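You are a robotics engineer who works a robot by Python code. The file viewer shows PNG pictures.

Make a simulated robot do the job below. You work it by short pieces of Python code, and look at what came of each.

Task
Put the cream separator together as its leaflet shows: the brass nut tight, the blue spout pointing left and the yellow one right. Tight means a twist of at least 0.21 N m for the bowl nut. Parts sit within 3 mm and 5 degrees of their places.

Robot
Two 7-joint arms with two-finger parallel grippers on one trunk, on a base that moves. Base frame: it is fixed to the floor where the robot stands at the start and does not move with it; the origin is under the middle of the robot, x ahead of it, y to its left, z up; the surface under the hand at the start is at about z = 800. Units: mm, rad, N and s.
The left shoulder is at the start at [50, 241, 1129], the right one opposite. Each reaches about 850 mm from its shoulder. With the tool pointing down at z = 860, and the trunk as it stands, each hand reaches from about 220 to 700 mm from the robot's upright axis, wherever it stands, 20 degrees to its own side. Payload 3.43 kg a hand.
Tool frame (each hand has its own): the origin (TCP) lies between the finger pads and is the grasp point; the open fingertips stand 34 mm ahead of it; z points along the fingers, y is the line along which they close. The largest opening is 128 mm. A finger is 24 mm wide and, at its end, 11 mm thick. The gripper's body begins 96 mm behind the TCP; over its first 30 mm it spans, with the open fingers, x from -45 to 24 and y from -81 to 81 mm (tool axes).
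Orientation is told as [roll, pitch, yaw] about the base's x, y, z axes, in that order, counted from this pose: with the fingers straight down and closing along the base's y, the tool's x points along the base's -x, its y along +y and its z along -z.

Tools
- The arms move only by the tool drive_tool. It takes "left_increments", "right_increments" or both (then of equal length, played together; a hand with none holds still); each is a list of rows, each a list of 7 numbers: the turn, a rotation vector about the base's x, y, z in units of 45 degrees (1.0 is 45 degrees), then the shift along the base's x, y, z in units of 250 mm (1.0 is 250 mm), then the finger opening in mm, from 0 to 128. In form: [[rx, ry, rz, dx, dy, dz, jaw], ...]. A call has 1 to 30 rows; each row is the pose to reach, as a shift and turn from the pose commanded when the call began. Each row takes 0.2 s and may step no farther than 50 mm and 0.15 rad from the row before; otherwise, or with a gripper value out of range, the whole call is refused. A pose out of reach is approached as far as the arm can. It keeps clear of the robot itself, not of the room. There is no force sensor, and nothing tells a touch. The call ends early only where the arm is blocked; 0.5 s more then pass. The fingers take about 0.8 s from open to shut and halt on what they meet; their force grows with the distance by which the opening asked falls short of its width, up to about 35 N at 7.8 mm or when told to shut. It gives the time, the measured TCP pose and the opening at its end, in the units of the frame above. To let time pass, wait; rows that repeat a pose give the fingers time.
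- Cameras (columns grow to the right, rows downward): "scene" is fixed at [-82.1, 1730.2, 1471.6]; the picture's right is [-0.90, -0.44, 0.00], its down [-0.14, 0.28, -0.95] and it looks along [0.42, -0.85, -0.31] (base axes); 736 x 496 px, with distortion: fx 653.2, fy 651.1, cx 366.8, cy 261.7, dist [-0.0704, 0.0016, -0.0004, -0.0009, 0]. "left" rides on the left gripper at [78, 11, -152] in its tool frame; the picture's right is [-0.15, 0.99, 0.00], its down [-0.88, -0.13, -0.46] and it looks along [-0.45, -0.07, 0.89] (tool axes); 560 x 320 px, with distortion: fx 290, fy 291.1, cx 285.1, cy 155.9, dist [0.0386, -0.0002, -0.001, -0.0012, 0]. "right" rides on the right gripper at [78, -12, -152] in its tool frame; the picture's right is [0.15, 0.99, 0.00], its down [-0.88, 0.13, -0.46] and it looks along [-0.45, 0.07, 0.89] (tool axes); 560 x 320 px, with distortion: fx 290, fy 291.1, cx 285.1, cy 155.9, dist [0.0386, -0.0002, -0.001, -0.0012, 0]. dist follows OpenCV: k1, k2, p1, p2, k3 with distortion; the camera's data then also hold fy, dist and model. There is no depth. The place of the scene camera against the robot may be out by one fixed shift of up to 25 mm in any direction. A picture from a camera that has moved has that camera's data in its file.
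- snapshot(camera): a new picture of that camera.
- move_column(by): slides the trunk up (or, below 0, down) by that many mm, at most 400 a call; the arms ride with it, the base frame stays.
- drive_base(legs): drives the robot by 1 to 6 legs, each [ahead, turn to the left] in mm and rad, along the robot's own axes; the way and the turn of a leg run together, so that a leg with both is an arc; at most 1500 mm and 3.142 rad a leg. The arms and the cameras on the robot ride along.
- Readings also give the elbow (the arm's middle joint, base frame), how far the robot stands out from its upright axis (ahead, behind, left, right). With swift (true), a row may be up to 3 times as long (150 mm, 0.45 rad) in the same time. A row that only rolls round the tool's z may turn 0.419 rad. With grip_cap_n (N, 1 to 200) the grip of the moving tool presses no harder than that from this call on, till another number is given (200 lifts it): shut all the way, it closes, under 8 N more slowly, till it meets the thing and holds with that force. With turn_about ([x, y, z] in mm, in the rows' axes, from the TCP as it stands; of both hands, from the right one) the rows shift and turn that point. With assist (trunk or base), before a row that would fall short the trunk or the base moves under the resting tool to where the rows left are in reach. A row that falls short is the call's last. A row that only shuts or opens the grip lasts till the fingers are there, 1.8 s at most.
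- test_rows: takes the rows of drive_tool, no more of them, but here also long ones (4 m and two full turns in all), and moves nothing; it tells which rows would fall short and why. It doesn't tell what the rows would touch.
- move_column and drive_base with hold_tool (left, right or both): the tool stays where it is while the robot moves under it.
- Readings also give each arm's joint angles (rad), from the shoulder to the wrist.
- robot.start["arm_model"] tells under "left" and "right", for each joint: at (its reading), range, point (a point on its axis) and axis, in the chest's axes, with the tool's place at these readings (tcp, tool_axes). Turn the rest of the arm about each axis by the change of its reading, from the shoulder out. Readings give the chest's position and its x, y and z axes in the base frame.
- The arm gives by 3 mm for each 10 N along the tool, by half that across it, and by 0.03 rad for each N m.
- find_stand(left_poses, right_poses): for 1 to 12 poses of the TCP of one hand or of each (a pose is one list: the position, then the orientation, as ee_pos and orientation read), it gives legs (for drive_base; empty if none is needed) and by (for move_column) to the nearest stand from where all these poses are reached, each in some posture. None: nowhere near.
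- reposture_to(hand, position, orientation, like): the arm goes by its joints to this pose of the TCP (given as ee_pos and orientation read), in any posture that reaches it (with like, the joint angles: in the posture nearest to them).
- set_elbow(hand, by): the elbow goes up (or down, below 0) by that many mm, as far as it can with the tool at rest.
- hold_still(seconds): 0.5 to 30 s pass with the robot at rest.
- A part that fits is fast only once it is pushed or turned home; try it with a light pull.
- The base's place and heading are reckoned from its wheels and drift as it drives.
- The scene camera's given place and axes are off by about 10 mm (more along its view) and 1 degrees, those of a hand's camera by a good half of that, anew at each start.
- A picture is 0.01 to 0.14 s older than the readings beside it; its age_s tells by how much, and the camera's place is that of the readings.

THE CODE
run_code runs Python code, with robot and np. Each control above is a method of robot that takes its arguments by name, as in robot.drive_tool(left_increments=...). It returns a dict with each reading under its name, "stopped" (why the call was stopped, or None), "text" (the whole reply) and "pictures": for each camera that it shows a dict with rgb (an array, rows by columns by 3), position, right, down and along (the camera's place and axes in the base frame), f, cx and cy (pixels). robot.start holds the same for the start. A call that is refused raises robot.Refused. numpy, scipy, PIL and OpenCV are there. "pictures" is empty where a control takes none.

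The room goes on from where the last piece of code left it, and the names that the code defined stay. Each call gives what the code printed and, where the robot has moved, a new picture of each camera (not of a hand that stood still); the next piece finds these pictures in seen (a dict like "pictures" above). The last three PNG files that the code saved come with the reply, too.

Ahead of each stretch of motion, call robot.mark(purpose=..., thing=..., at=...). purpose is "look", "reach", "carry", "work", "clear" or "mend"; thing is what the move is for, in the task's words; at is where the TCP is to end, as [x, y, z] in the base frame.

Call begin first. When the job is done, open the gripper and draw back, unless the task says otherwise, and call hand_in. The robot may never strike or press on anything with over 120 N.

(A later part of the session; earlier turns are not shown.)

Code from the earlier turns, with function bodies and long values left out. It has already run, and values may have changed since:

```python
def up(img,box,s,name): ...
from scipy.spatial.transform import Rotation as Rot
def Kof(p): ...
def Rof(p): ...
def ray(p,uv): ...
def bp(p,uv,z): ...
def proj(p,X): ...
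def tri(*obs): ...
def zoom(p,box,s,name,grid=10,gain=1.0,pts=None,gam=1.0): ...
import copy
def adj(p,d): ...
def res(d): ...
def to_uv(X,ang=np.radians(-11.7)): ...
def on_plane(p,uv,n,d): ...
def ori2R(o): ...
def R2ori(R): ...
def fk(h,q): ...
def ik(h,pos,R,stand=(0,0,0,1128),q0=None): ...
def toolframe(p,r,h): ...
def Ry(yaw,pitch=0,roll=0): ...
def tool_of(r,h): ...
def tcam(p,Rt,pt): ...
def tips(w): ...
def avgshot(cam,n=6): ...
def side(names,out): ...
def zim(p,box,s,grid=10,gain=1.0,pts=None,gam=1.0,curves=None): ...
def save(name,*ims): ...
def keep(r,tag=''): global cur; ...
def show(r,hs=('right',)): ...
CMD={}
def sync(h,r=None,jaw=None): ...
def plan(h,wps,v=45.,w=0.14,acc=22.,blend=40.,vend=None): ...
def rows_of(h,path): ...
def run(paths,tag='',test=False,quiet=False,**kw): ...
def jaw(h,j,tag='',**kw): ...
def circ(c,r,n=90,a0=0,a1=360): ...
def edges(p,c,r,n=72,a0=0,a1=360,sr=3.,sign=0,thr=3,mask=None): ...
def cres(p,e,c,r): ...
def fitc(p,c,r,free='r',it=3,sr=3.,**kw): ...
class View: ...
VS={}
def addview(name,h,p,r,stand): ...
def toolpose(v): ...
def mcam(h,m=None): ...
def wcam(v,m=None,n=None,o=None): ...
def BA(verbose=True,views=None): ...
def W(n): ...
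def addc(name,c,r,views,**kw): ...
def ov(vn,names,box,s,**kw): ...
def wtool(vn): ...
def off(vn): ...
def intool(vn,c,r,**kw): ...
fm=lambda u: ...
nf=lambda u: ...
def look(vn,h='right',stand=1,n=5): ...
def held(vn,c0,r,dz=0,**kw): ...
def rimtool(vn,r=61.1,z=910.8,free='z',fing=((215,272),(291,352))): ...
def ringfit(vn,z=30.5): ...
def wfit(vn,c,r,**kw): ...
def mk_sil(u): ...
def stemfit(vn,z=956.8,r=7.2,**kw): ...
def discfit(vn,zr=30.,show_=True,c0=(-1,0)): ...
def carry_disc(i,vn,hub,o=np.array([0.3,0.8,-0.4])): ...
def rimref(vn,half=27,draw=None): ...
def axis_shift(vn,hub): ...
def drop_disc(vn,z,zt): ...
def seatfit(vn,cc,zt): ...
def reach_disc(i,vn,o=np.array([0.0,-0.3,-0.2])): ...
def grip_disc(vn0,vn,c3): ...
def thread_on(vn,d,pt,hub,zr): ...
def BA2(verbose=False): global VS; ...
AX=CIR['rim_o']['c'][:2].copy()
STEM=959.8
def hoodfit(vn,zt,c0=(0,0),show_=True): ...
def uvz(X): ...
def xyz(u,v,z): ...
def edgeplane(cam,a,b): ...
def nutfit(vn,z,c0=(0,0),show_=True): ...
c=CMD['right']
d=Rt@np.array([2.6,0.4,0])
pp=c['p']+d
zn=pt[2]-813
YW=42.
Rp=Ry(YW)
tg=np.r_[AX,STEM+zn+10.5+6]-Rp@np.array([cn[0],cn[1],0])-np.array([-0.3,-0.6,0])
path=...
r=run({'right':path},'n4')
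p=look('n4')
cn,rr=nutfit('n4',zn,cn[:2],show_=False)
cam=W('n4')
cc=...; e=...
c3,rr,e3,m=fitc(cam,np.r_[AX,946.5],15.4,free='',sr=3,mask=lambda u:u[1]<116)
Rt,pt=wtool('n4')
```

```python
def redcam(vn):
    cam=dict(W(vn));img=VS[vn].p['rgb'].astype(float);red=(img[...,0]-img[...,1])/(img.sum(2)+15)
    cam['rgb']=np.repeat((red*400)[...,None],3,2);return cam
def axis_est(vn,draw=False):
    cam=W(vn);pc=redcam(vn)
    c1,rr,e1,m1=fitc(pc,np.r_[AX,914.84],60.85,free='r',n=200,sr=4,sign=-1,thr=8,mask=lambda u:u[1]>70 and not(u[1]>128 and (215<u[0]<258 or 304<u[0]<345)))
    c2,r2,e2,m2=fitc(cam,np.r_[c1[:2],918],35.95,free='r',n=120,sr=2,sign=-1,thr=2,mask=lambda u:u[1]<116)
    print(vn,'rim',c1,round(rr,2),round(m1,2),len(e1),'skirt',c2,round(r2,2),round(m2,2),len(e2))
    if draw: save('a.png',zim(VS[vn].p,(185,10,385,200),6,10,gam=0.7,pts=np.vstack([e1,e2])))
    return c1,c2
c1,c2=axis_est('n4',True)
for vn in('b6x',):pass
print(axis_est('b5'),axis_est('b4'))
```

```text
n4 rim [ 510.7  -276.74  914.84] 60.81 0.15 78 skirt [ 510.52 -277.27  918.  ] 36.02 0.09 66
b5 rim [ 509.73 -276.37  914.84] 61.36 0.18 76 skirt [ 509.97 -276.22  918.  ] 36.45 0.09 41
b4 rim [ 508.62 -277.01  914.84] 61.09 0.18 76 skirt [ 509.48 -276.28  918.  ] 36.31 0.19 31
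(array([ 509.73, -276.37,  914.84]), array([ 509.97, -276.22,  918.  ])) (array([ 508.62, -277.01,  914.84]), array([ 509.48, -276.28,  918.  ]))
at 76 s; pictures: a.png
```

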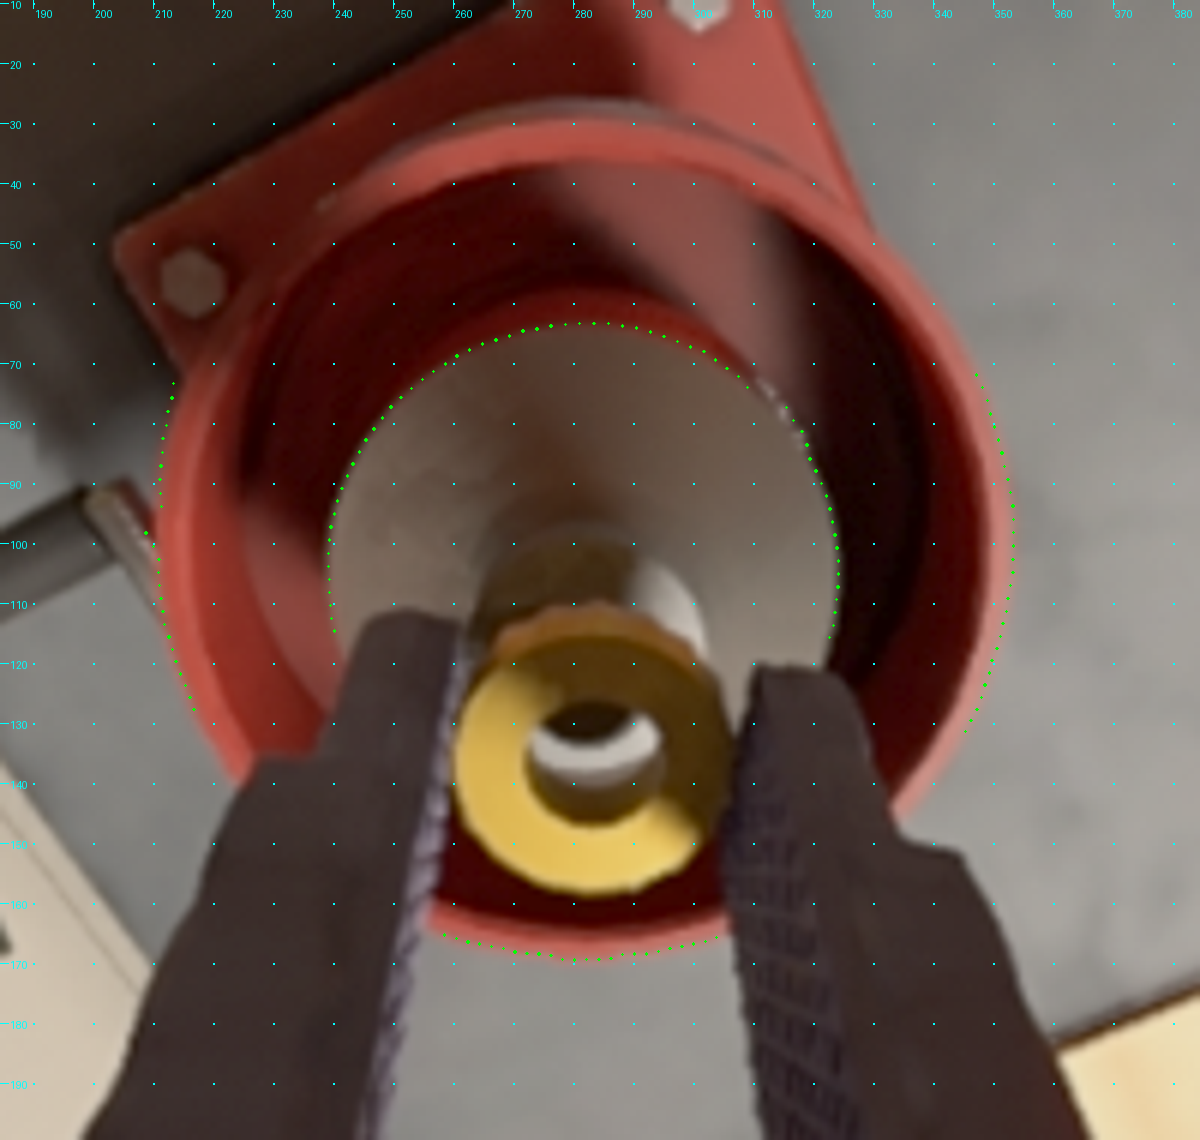

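```python
d=np.r_[(c1[:2]+c2[:2])/2-(pt+Rt@(cn+[0,0,8]))[:2],0];print(d)
p=CMD['right']['p']+d*0.9
Rc=Rot.from_rotvec([-0.003,-0.002,0]).as_matrix()@CMD['right']['R']
r=run({'right':plan('right',[(p+[0,0,-1.5],Rc,0),(p+[0,0,-8.5],None,0,3.5)],v=4,blend=1)},'n5');look('n5')
def nutstate(vn,draw=True):
    global cn
    cn,rr=nutfit(vn,zn,cn[:2],show_=False);c1,c2=axis_est(vn);Rt,pt=wtool(vn)
    print('tool',pt,'off',off(vn)[0],'axis-nut',(c1[:2]+c2[:2])/2-(pt+Rt@(cn+[0,0,5]))[:2],'chest tilt',np.array(VS[vn].r['chest axes'])[:2,2]*1000)
    if draw: save('a.png',zim(VS[vn].p,(235,90,335,175),10,5,gam=0.6))
nutstate('n5')
```

```text
[-0.36 -2.09  0.  ]
t 77.0 stopped None base [158.6, 20.7, 0.232] chest [162.1, 19.0, 1129.8]
right [509.8, -277.1, 994.3] [-0.002, 0.002, 0.733] 31.7 q [2.26, 1.623, -1.82, 2.346, -1.279, 1.906, -2.868] elb [345.7, -505.9, 1127.9]
  meas-cmd right [ 0.71  0.7  -0.9 ] [0.0002, 0.0021, -0.0]
hole [-0.57 -0.17 27.4 ] 7.729 0.1 | outer [-0.91 -0.11 27.4 ] 15.6 0.11
n5 rim [ 509.72 -277.07  914.84] 60.81 0.11 80 skirt [ 509.6  -277.65  918.  ] 36.1 0.11 61
tool [ 509.46 -277.49  995.03] off [ 0.37  0.31 -0.17] axis-nut [-0.34 -0.05] chest tilt [ 0.  -0.1]
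at 77 s; pictures: scene, right, a.png
```

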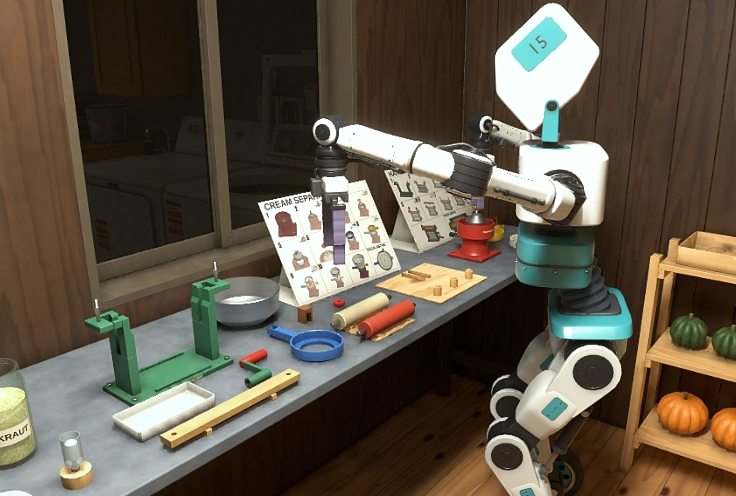

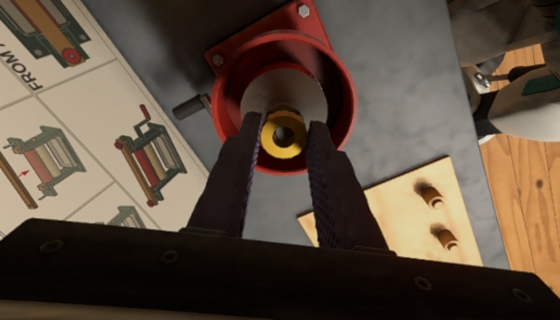

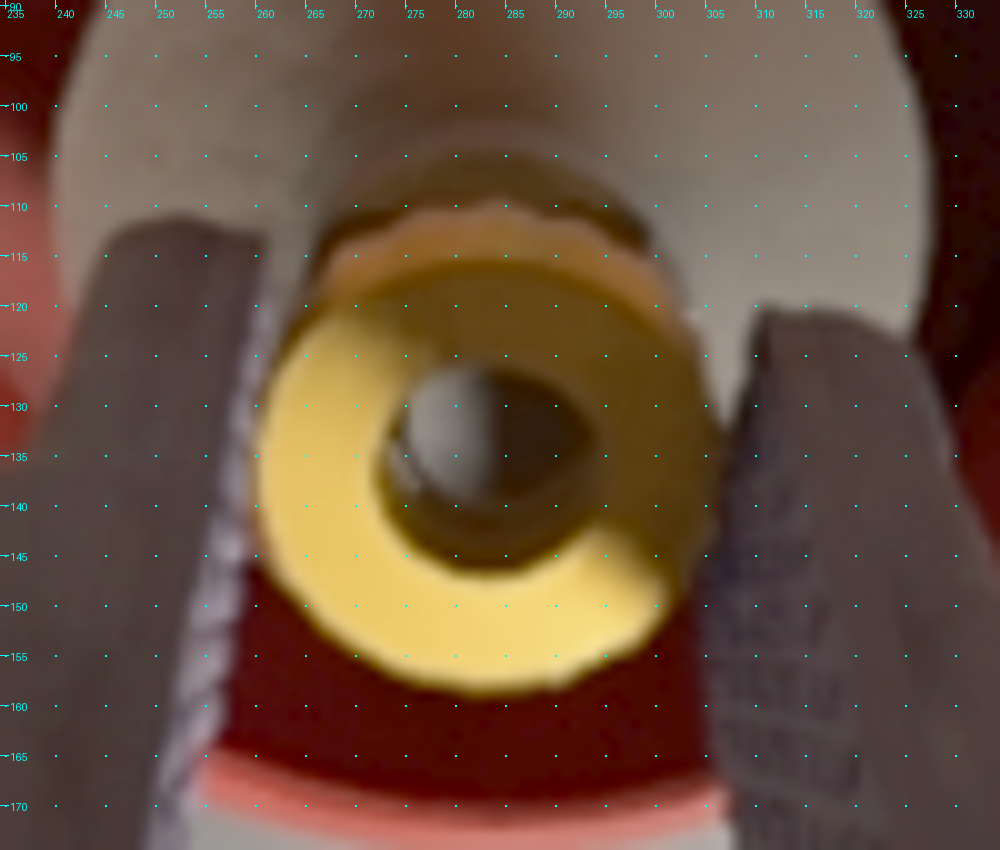

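```python
p=CMD['right']['p']
r=run({'right':plan('right',[(p+[0,0,-4],None,0)],v=2.5)},'n6');look('n6');nutstate('n6')
```

```text
t 77.5 stopped None base [158.6, 20.7, 0.232] chest [162.1, 19.0, 1129.8]
right [509.0, -278.0, 990.4] [0.003, 0.001, 0.734] 31.7 q [2.253, 1.628, -1.826, 2.346, -1.286, 1.899, -2.875] elb [342.8, -504.6, 1126.0]
  meas-cmd right [-0.09 -0.2  -0.8 ] [0.0046, 0.0048, 0.001]
hole [-0.52 -0.22 27.4 ] 7.739 0.11 | outer [-0.62  0.05 27.4 ] 15.89 0.12
n6 rim [ 509.57 -276.16  914.84] 60.62 0.12 84 skirt [ 509.76 -277.46  918.  ] 35.95 0.1 59
tool [ 509.53 -277.13  991.  ] off [ 0.44  0.67 -0.21] axis-nut [-0.31  0.18] chest tilt [ 0.  -0.1]
at 78 s; pictures: scene, right, a.png
```

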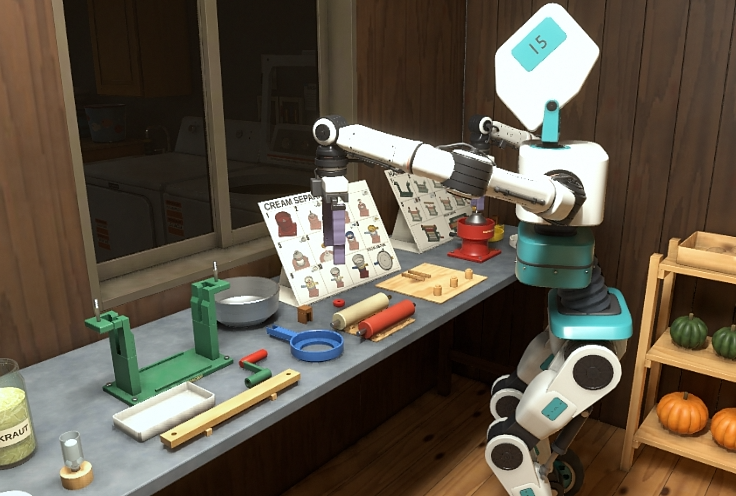

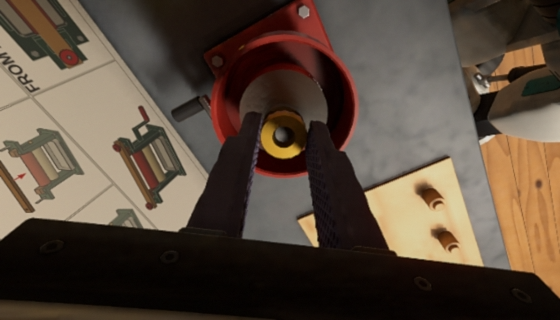

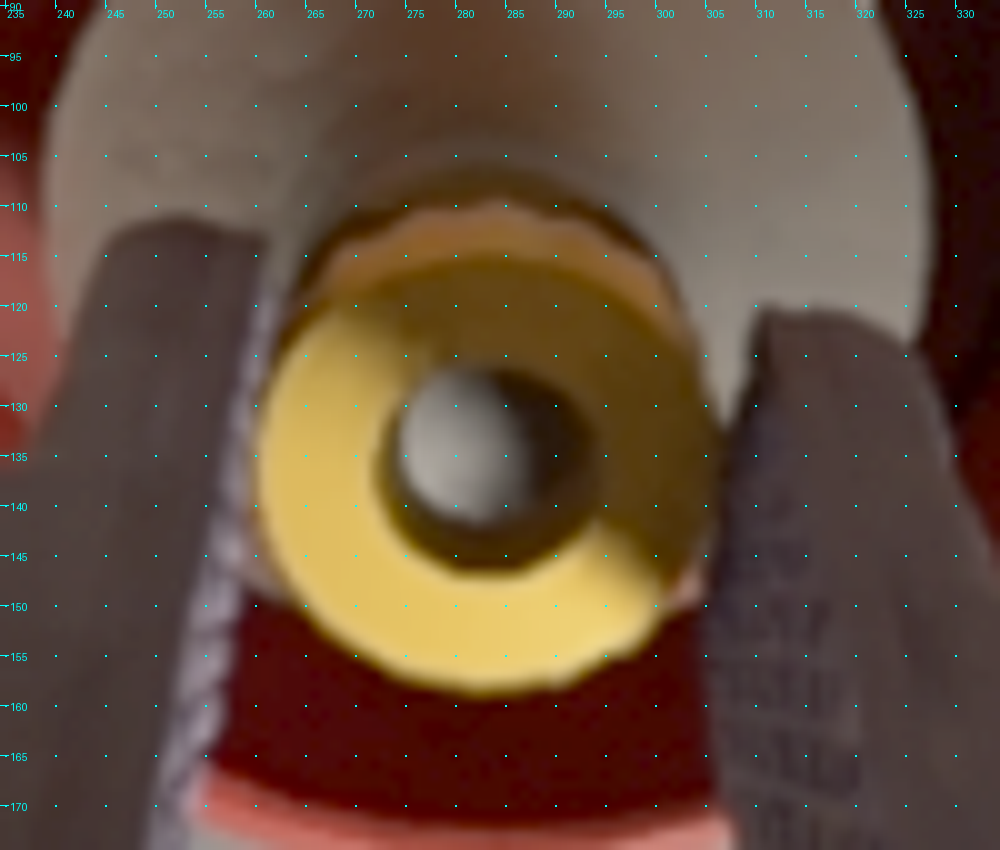

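```python
p=CMD['right']['p']
r=run({'right':plan('right',[(p+[0,0,-4],None,0)],v=2.5)},'n7');look('n7');nutstate('n7')
```

```text
t 78.2 stopped None base [158.6, 20.7, 0.232] chest [161.7, 19.9, 1130.9]
right [508.9, -277.8, 990.4] [0.002, 0.001, 0.733] 31.7 q [2.25, 1.632, -1.824, 2.347, -1.292, 1.897, -2.876] elb [340.3, -504.8, 1123.8]
  meas-cmd right [-0.19 -0.    3.2 ] [0.0038, 0.0041, -0.0]
hole [-0.53 -0.23 27.4 ] 7.743 0.1 | outer [-0.79 -0.07 27.4 ] 15.74 0.12
n7 rim [ 509.27 -276.8   914.84] 60.59 0.12 85 skirt [ 509.44 -278.05  918.  ] 35.92 0.11 60
tool [ 509.1  -277.57  990.84] off [0.01 0.23 3.64] axis-nut [-0.35 -0.03] chest tilt [ 0.6 -0.9]
at 78 s; pictures: scene, a.png
```

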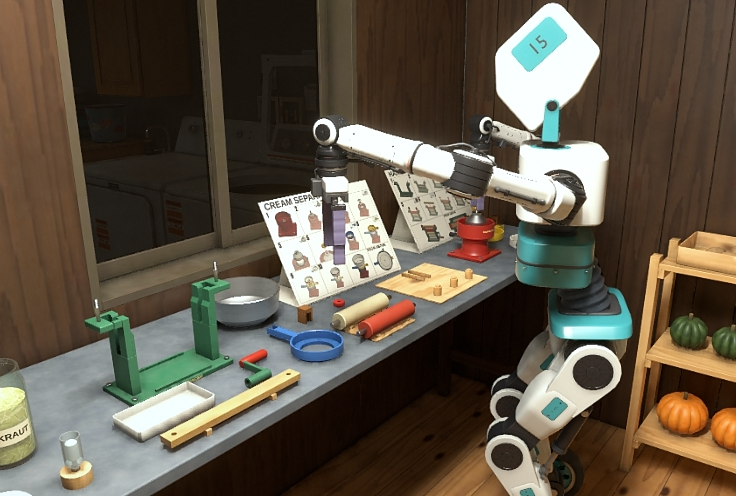

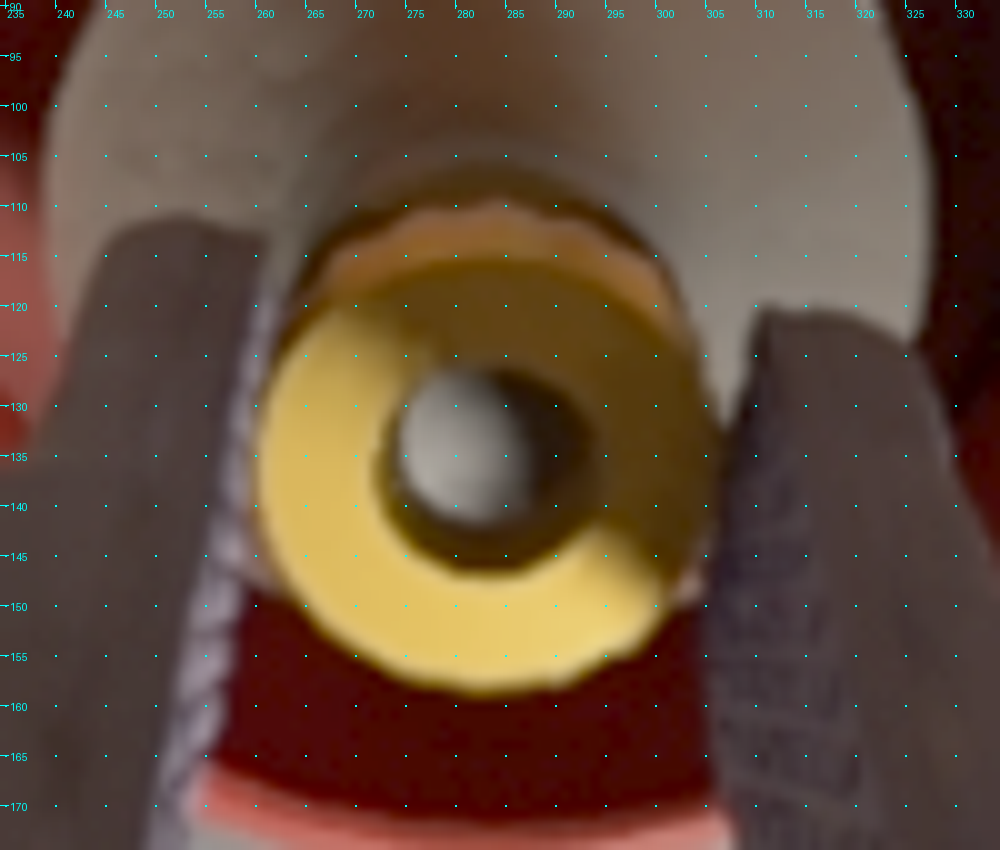

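```python
def roll_rows(h,deg,step=0.3,j=None):
    """clockwise seen from above for deg>0 (about the tool's own z)"""
    c=CMD[h];a=np.radians(deg);n=int(np.ceil(abs(a)/step))+1
    w=np.ones(n);
    if n>2: w[0]=w[-1]=0.5
    s=np.cumsum(w)/w.sum()*a;j=c['j'] if j is None else j
    return [(c['p'],c['R']@Rot.from_rotvec([0,0,x]).as_matrix(),j) for x in s],s
def roll(deg,tag,step=0.3,j=None,test=False,**kw):
    h='right';path,s=roll_rows(h,deg,step,j);c=CMD[h];ax=c['R'][:,2]
    rows=[[float(v) for v in np.r_[ax*x/(np.pi/4),0,0,0,p[2]]] for x,p in zip(s,path)]
    if test: print(robot.test_rows(right_increments=rows)['text']);return
    r=keep(robot.drive_tool(right_increments=rows,**kw),tag);CMD[h]={'p':path[-1][0].copy(),'R':path[-1][1],'j':path[-1][2]};r['cmd']=copy.deepcopy(CMD)
    show(r);print('  meas-cmd',np.array(r['right_ee_pos'])-CMD[h]['p'],np.round(Rot.from_matrix(ori2R(r['right_orientation'])@CMD[h]['R'].T).as_rotvec(),4).tolist())
    if r['stopped']:print(r['text'])
    return r
roll(330,'',test=True)
robot.mark(purpose='work',thing='brass nut',at=[AX[0],AX[1],985])
r=roll(120,'n8',grip_cap_n=20);look('n8');nutstate('n8');print(off('n8')[1]*1000)
```

```text
every row is in reach
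t 80.1 stopped None base [158.6, 20.7, 0.232] chest [162.7, 20.7, 1124.5]
right [508.8, -275.2, 990.1] [0.008, -0.003, -1.364] 31.7 q [2.096, 1.627, -1.662, 2.351, -1.285, 1.89, -0.775] elb [342.1, -505.7, 1125.0]
  meas-cmd [-0.29  2.6   2.9 ] [0.0017, -0.0065, -0.0026]
hole [-1.03 -0.04 27.4 ] 7.827 0.1 | outer [-0.7   0.17 27.4 ] 16.03 0.22
n8 rim [ 509.97 -275.56  914.84] 61.0 0.33 83 skirt [ 510.03 -276.4   918.  ] 36.3 0.09 52
tool [ 509.64 -275.61  990.41] off [0.56 2.18 3.2 ] axis-nut [-0.08  0.69] chest tilt [ 0.4 -0.6]
[ 1.76 -6.23 -3.03]
at 80 s; pictures: scene, right, a.png
```

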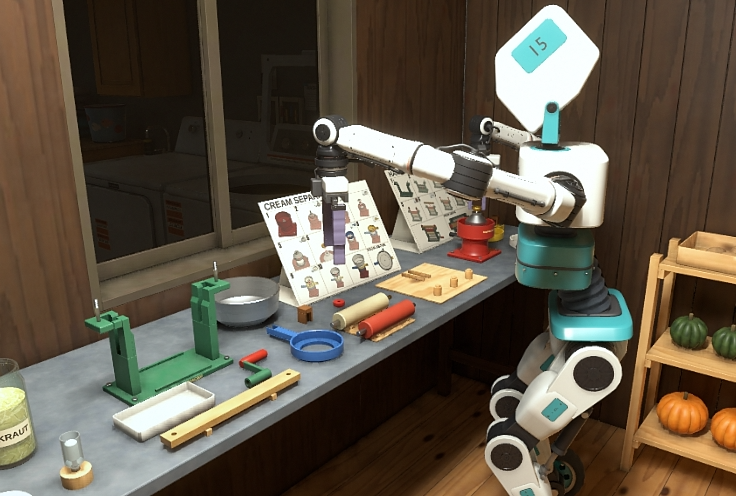

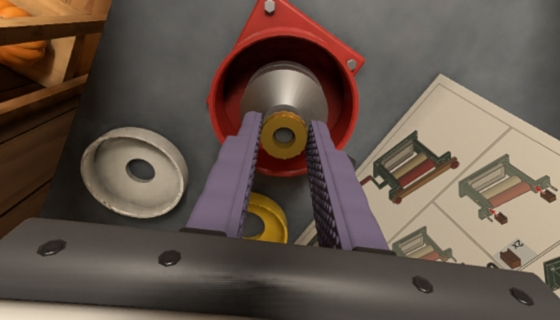

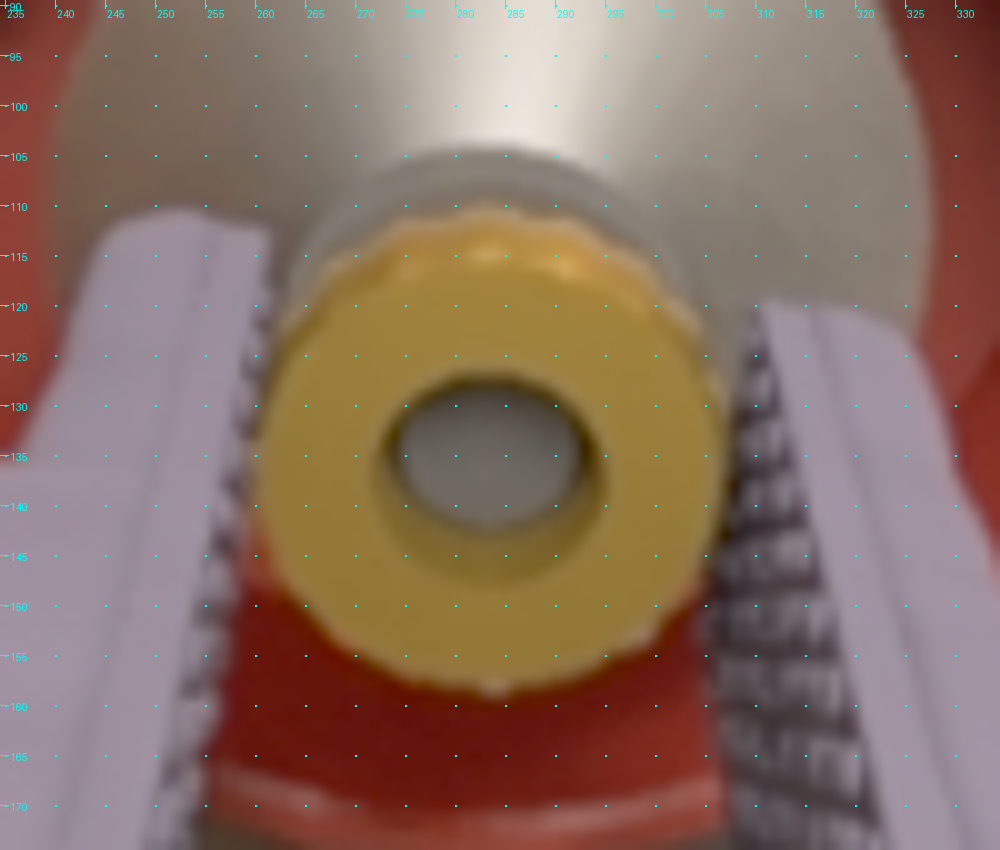

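```python
r=roll(208,'n9');look('n9');nutstate('n9');print(off('n9')[1]*1000)
```

```text
t 83.2 stopped None base [158.6, 20.7, 0.232] chest [163.0, 20.6, 1124.4]
right [510.5, -278.2, 987.2] [0.003, -0.001, 1.29] 31.3 q [2.03, 1.623, -1.607, 2.342, -1.281, 1.887, 2.848] elb [339.7, -504.0, 1126.5]
  meas-cmd [ 1.41 -0.4  -0.  ] [0.0048, 0.0046, -0.0015]
hole [-0.29 -0.06 27.4 ] 7.94 0.2 | outer [-0.79 -0.08 27.4 ] 15.92 0.1
n9 rim [ 510.86 -276.63  914.84] 60.65 0.11 87 skirt [ 511.03 -278.28  918.  ] 35.95 0.09 53
tool [ 510.9  -277.44  987.69] off [1.81 0.36 0.49] axis-nut [-0.03 -0.28] chest tilt [ 0.  -0.4]
[ 3.12  3.97 -1.28]
at 83 s; pictures: scene, right, a.png
```

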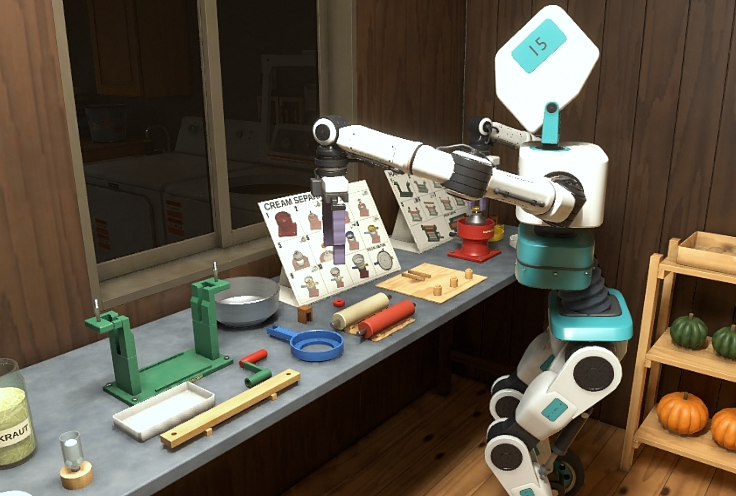

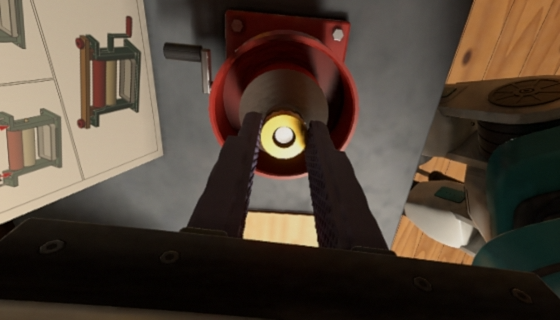

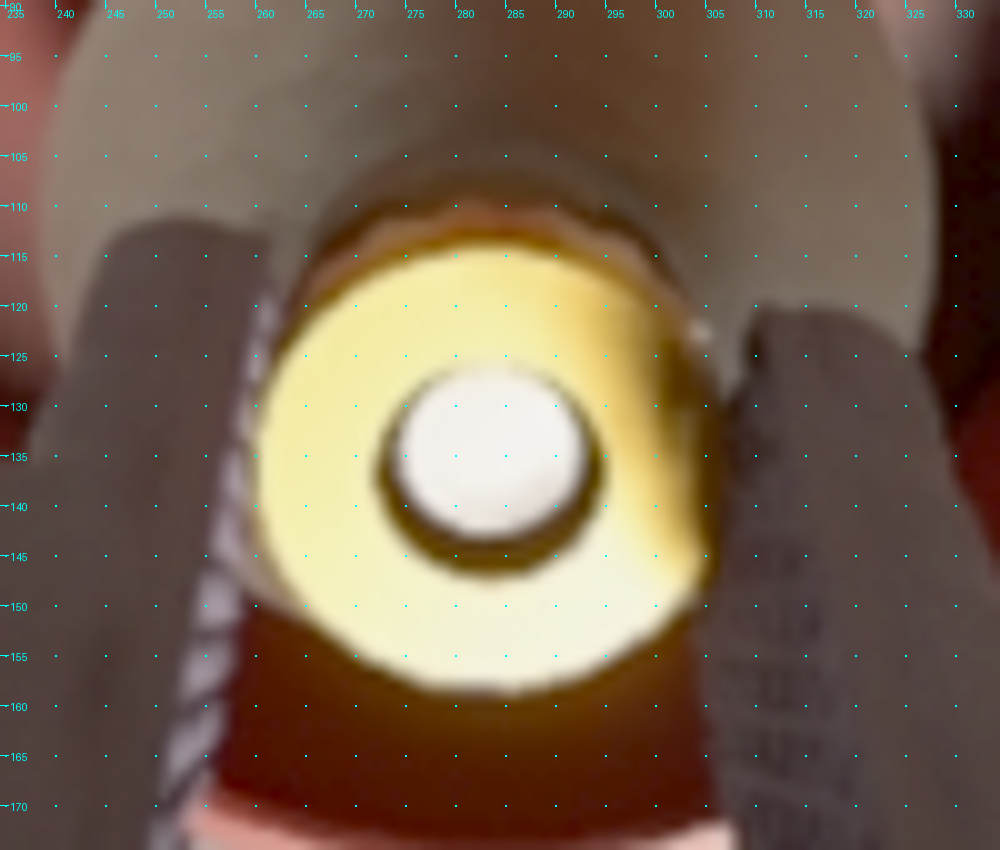

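```python
r=jaw('right',46,'n10')
r=roll(-328,'n11',step=0.4,j=46);look('n11');nutstate('n11')
```

```text
t 84.0 stopped None base [158.6, 20.6, 0.232] chest [163.1, 20.3, 1124.3]
right [510.0, -279.0, 987.3] [0.003, -0.001, 1.29] 46.4 q [2.028, 1.63, -1.607, 2.344, -1.285, 1.887, 2.843] elb [337.3, -505.4, 1126.1]
  meas-cmd right [ 0.91 -1.2   0.1 ] [0.0048, 0.0046, -0.0015]
t 87.8 stopped None base [158.6, 20.7, 0.232] chest [162.3, 18.6, 1122.8]
right [508.2, -278.0, 987.0] [-0.003, 0.002, 0.734] 46.4 q [1.766, 1.628, -1.342, 2.349, -1.274, 1.88, -2.88] elb [335.3, -506.3, 1128.7]
  meas-cmd [-0.89 -0.2  -0.2 ] [-0.0006, 0.0015, 0.001]
hole [-3.49  0.48 27.4 ] 7.978 0.12 | outer [-4.24  0.62 27.4 ] 15.7 0.18
n11 rim [ 509.69 -276.14  914.84] 60.86 0.15 86 skirt [ 510.17 -276.73  918.  ] 36.16 0.1 49
tool [ 508.56 -277.6   987.28] off [-0.53  0.2   0.08] axis-nut [-0.92 -1.33] chest tilt [0. 0.]
at 88 s; pictures: scene, right, a.png
```

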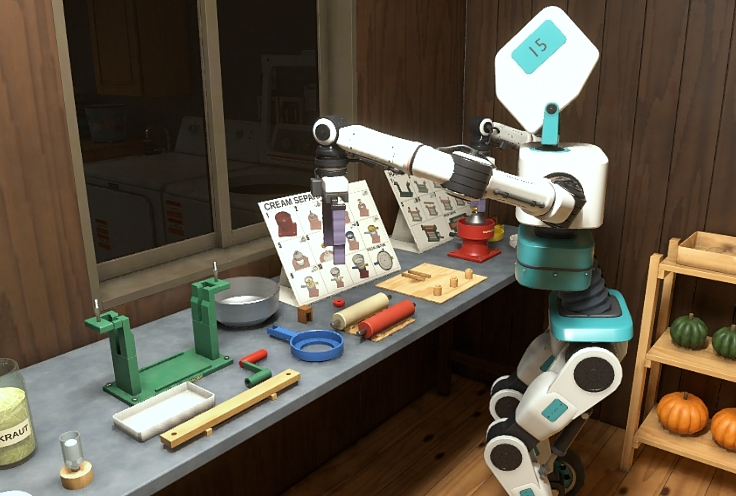

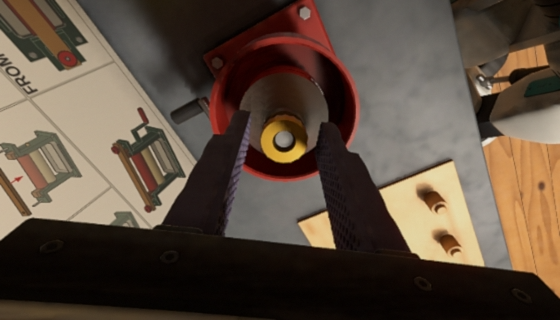

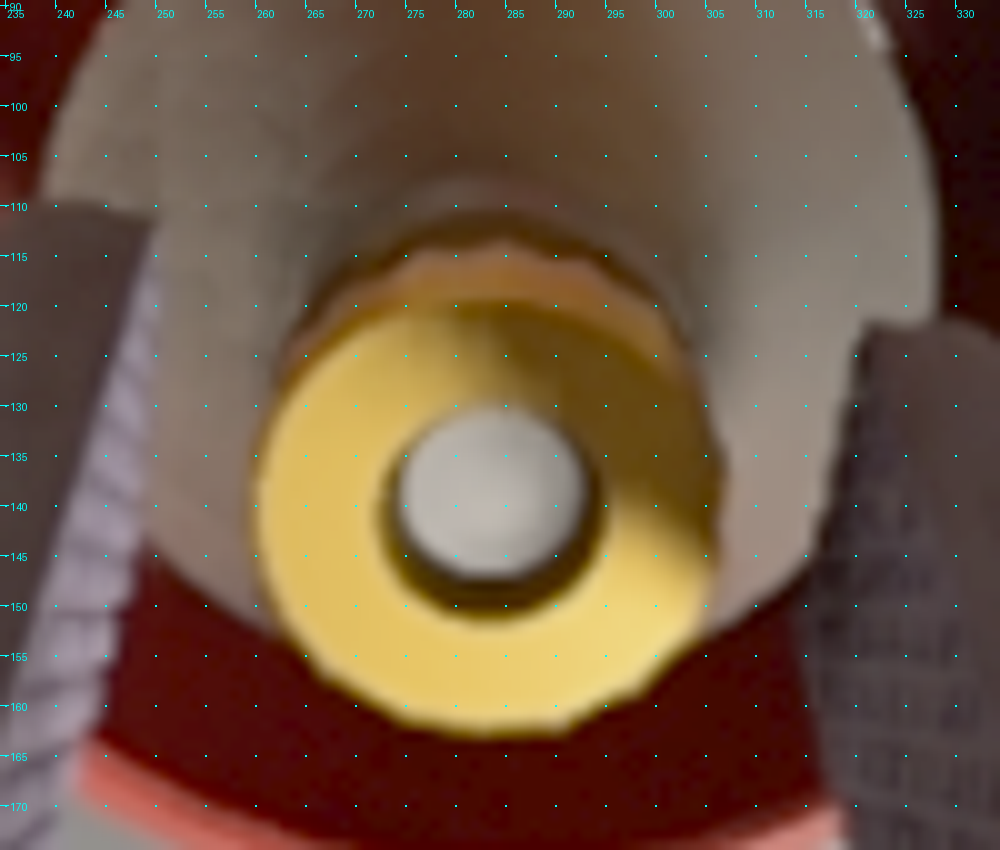

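```python
zn=24.3
def regrip(vn0,vn,dz=-1.3):
    c1,c2=axis_est(vn0);Rt,pt=wtool(vn0);c=CMD['right']
    d=np.r_[(c1[:2]*0.6+c2[:2]*0.4)-(pt+Rt@np.array([0,0,30]))[:2],0]*0.8;print('centre by',d)
    pp=c['p']+d
    rows=([(pp,c['R'],c['j'])] if np.linalg.norm(d)>0.7 else [])
    if not rows: pp=c['p']
    rows+=[(pp,c['R'],0)]
    if dz: rows+=[(pp+[0,0,dz],c['R'],0)]
    run({'right':rows},vn);look(vn)
def stemgap(vn):
    b=intool(vn,(cn[0],cn[1],zn),7.7,free='r',sign=1,thr=1,sr=2.5)
    a=intool(vn,(b[0][0]+1,b[0][1],zn),6.0,free='r',sign=0,thr=1,sr=2)
    print('stem below nut top ~',round((a[0][0]-b[0][0])/0.425,2),'r',round(a[1],2),round(b[1],2))
regrip('n11','n12');nutstate('n12',False)
r=roll(328,'n13');look('n13');nutstate('n13');print(off('n13')[1]*1000)
save('a.png',zim(VS['n12'].p,(250,95,320,170),10,5,gam=0.6),zim(VS['n13'].p,(250,95,320,170),10,5,gam=0.6))
```

```text
n11 rim [ 509.69 -276.14  914.84] 60.86 0.15 86 skirt [ 510.17 -276.73  918.  ] 36.16 0.1 49
centre by [1.04 1.13 0.  ]
t 89.8 stopped None base [158.6, 20.7, 0.232] chest [162.2, 18.6, 1122.9]
right [509.4, -276.0, 986.8] [-0.005, 0.002, 0.734] 31.3 q [1.765, 1.618, -1.342, 2.347, -1.276, 1.878, -2.873] elb [342.0, -506.3, 1126.9]
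  meas-cmd right [-0.73  0.67  0.9 ] [-0.0021, 0.0001, 0.001]
hole [ 0.04 -0.29 24.3 ] 7.737 0.11 | outer [ 0.08  0.08 24.3 ] 15.91 0.17
n12 rim [ 509.79 -276.28  914.84] 60.7 0.12 86 skirt [ 510.01 -277.28  918.  ] 35.95 0.18 59
tool [ 509.92 -276.22  986.95] off [-0.21  0.45  1.05] axis-nut [-0.27 -0.2 ] chest tilt [ 0.1 -0.1]
t 94.4 stopped None base [158.6, 20.7, 0.232] chest [162.8, 18.3, 1119.7]
right [509.8, -276.3, 986.4] [-0.004, 0.0, 1.29] 31.3 q [1.456, 1.63, -1.038, 2.349, -1.269, 1.857, 2.847] elb [335.6, -508.7, 1129.6]
  meas-cmd [-0.33  0.37  0.5 ] [0.0019, -0.0018, -0.0015]
hole [ 0.17 -0.22 24.3 ] 7.796 0.1 | outer [-0.19 -0.15 24.3 ] 15.67 0.1
n13 rim [ 510.77 -279.71  914.84] 59.96 0.53 75 skirt [ 509.51 -281.9   918.  ] 35.3 0.5 47
tool [ 509.77 -276.43  985.97] off [-0.36  0.24  0.07] axis-nut [ 0.03 -4.14] chest tilt [ 0.2 -0.2]
[ 2.76 -4.13 -2.8 ]
at 94 s; pictures: scene, right, a.png
```

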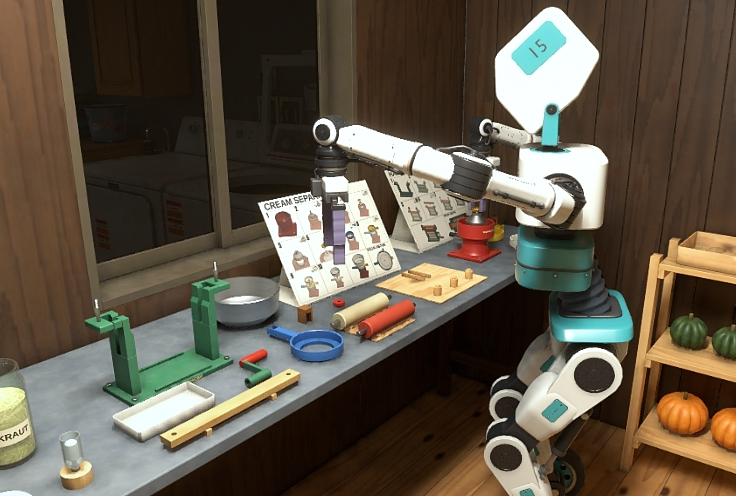

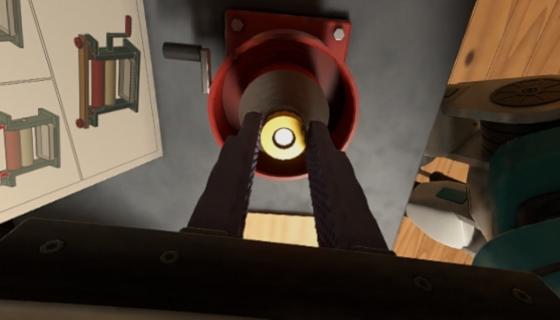

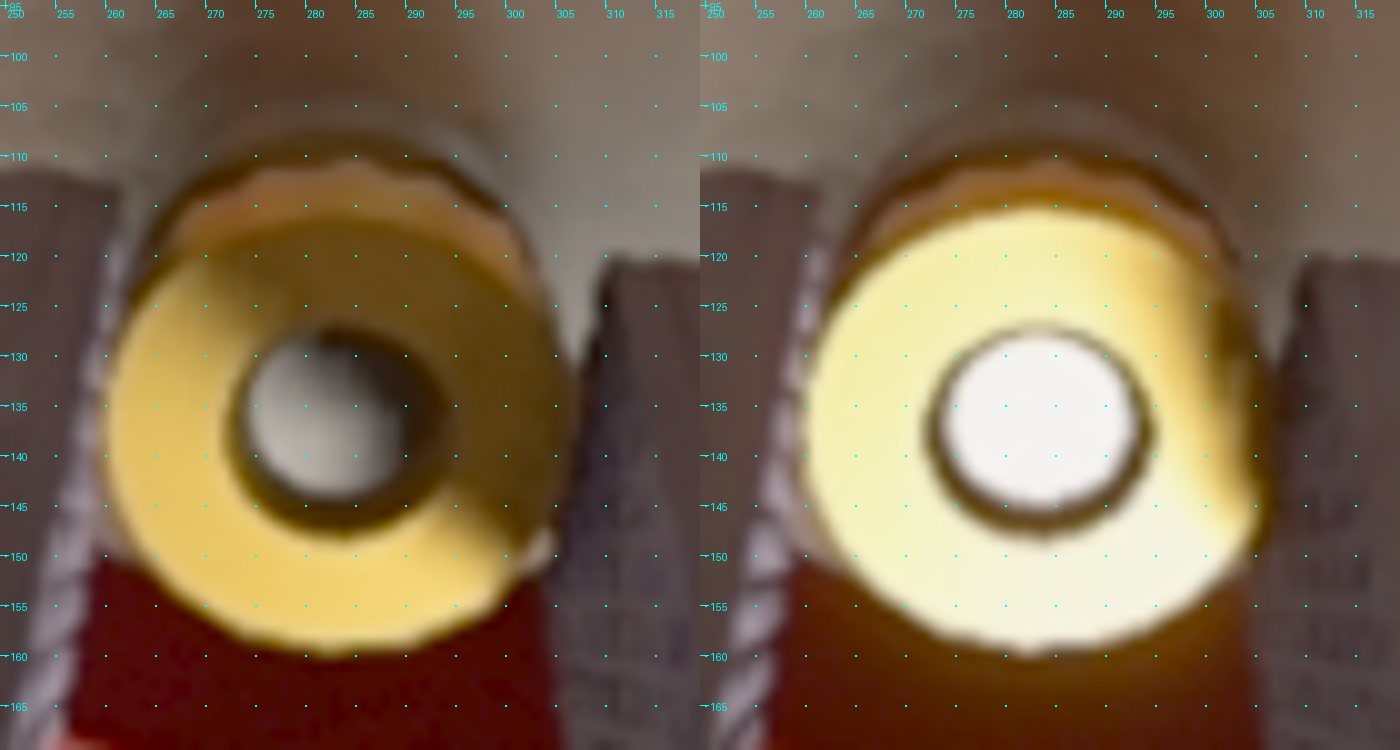

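```python
def windback(deg,vn):
    c=CMD['right'];path,s=roll_rows('right',-deg,0.4,46);ax=c['R'][:,2]
    rows=[[0,0,0,0,0,0,46.]]+[[float(v) for v in np.r_[ax*x/(np.pi/4),0,0,0,46]] for x in s]
    r=keep(robot.drive_tool(right_increments=rows),vn);CMD['right']={'p':c['p'].copy(),'R':path[-1][1],'j':46};r['cmd']=copy.deepcopy(CMD);show(r)
    if r['stopped']:print(r['text'])
    look(vn)
def stemrel(vn):
    # stem top (flat) against the nut's hole, both as seen
    b=intool(vn,(cn[0],cn[1],zn),7.7,free='r',sign=1,thr=1,sr=3)
    a=intool(vn,(b[0][0]+0.8,b[0][1],zn),6.2,free='r',sign=-1,thr=2,sr=1.8,it=2)
    print(vn,'stem below nut top ~',round((a[0][0]-b[0][0])/0.425,2),'r',round(a[1],2),round(b[1],2),round(a[3],2))
for vn in('n7','n9','n12','n13'):stemrel(vn)
windback(328,'n14');nutstate('n14');stemrel('n14')
```

```text
n7 stem below nut top ~ 4.82 r 5.31 7.61 0.07
n9 stem below nut top ~ 2.8 r 5.74 7.81 0.12
n12 stem below nut top ~ 2.38 r 5.17 7.73 0.3
n13 stem below nut top ~ 1.75 r 5.94 7.8 0.1
t 98.4 stopped None base [158.6, 20.7, 0.232] chest [162.8, 20.7, 1119.4]
right [510.1, -276.5, 986.8] [0.002, -0.002, 0.735] 46.2 q [1.328, 1.632, -0.906, 2.34, -1.257, 1.857, -2.887] elb [335.6, -508.7, 1129.6]
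hole [ 0.42  0.1  24.3 ] 7.789 0.2 | outer [ 0.07  0.15 24.3 ] 15.63 0.1
n14 rim [ 509.96 -276.7   914.84] 60.88 0.11 87 skirt [ 509.84 -277.3   918.  ] 36.08 0.1 56
tool [ 510.03 -276.73  986.05] off [-0.1  -0.07  0.15] axis-nut [ 0.28 -0.13] chest tilt [0. 0.]
n14 stem below nut top ~ 1.71 r 5.91 7.79 0.09
at 98 s; pictures: scene, right, a.png
```

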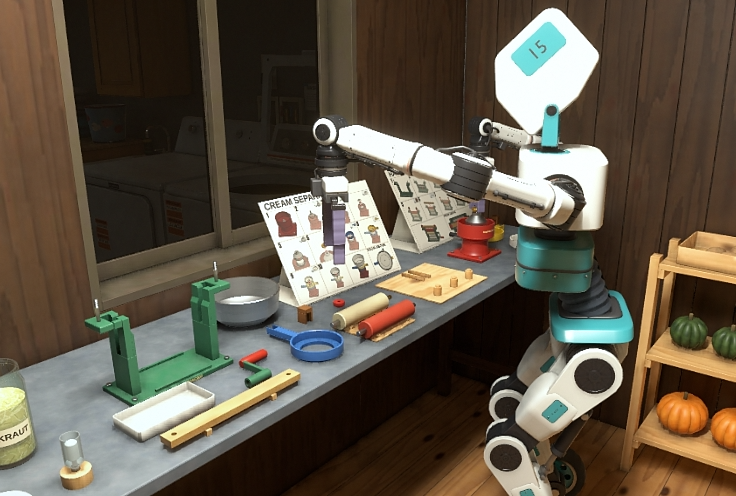

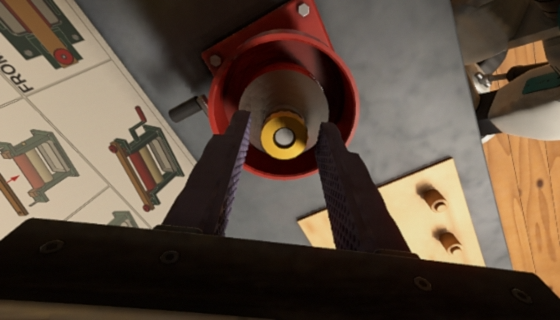

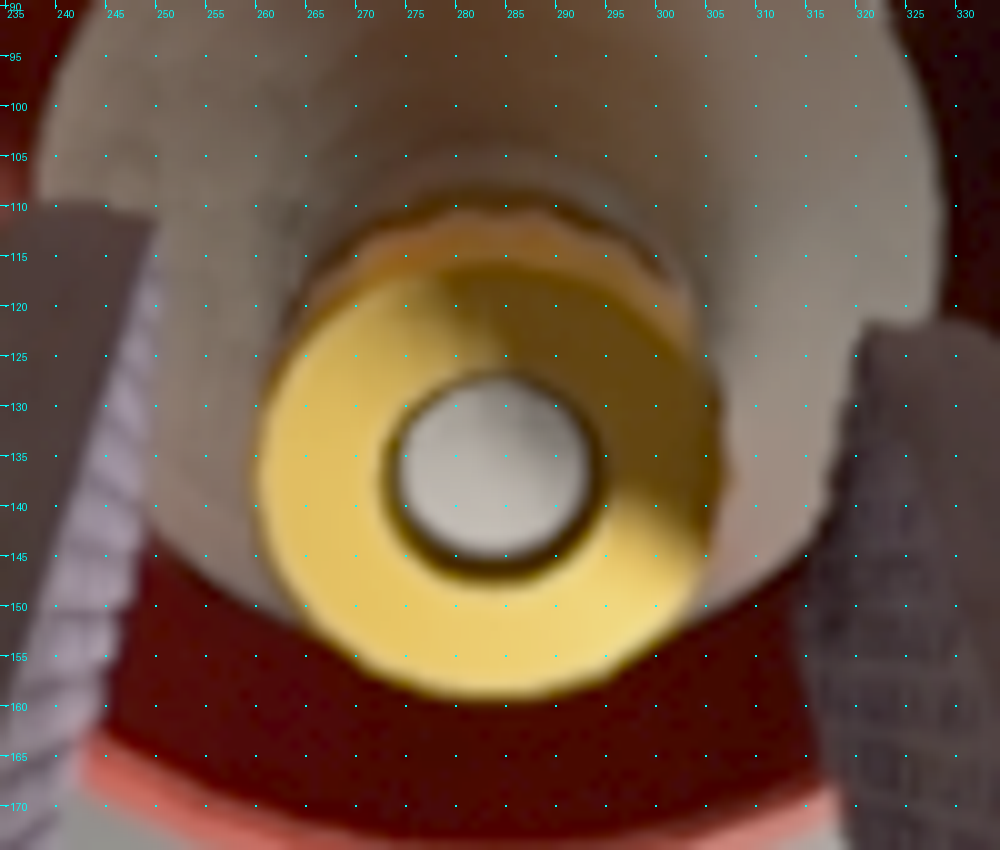

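```python
regrip('n14','n15')
r=roll(328,'n16');look('n16');nutstate('n16');print(off('n16')[1]*1000);stemrel('n16')
save('a.png',zim(VS['n15'].p,(250,95,320,170),10,5,gam=0.6),zim(VS['n16'].p,(250,95,320,170),10,5,gam=0.6))
```

```text
n14 rim [ 509.96 -276.7   914.84] 60.88 0.11 87 skirt [ 509.84 -277.3   918.  ] 36.08 0.1 56
centre by [-0.06 -0.22  0.  ]
t 99.8 stopped None base [158.6, 20.7, 0.232] chest [162.6, 20.9, 1119.4]
right [509.9, -276.2, 986.7] [0.0, -0.001, 0.728] 31.6 q [1.326, 1.632, -0.906, 2.342, -1.258, 1.857, -2.88] elb [335.6, -508.7, 1129.6]
  meas-cmd right [-0.23  0.47  2.1 ] [0.0037, 0.0012, -0.005]
t 104.4 stopped None base [158.6, 20.7, 0.232] chest [162.6, 20.3, 1115.1]
right [509.7, -277.3, 983.7] [0.0, 0.002, 1.289] 31.5 q [1.072, 1.639, -0.653, 2.337, -1.246, 1.847, 2.841] elb [333.5, -503.6, 1132.1]
  meas-cmd [-0.43 -0.63 -0.9 ] [0.0011, 0.0025, -0.0025]
hole [ 0.22 -0.18 24.3 ] 7.74 0.1 | outer [ 0.01 -0.2  24.3 ] 15.65 0.11
n16 rim [ 509.99 -276.65  914.84] 60.76 0.1 88 skirt [ 509.95 -277.59  918.  ] 35.98 0.1 52
tool [ 509.81 -276.77  983.81] off [-0.32 -0.11 -0.79] axis-nut [ 0.06 -0.1 ] chest tilt [-0.1  0. ]
[ 3.41  2.37 -2.18]
n16 stem below nut top ~ 0.58 r 6.05 7.74 0.02
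at 104 s; pictures: scene, right, a.png
```

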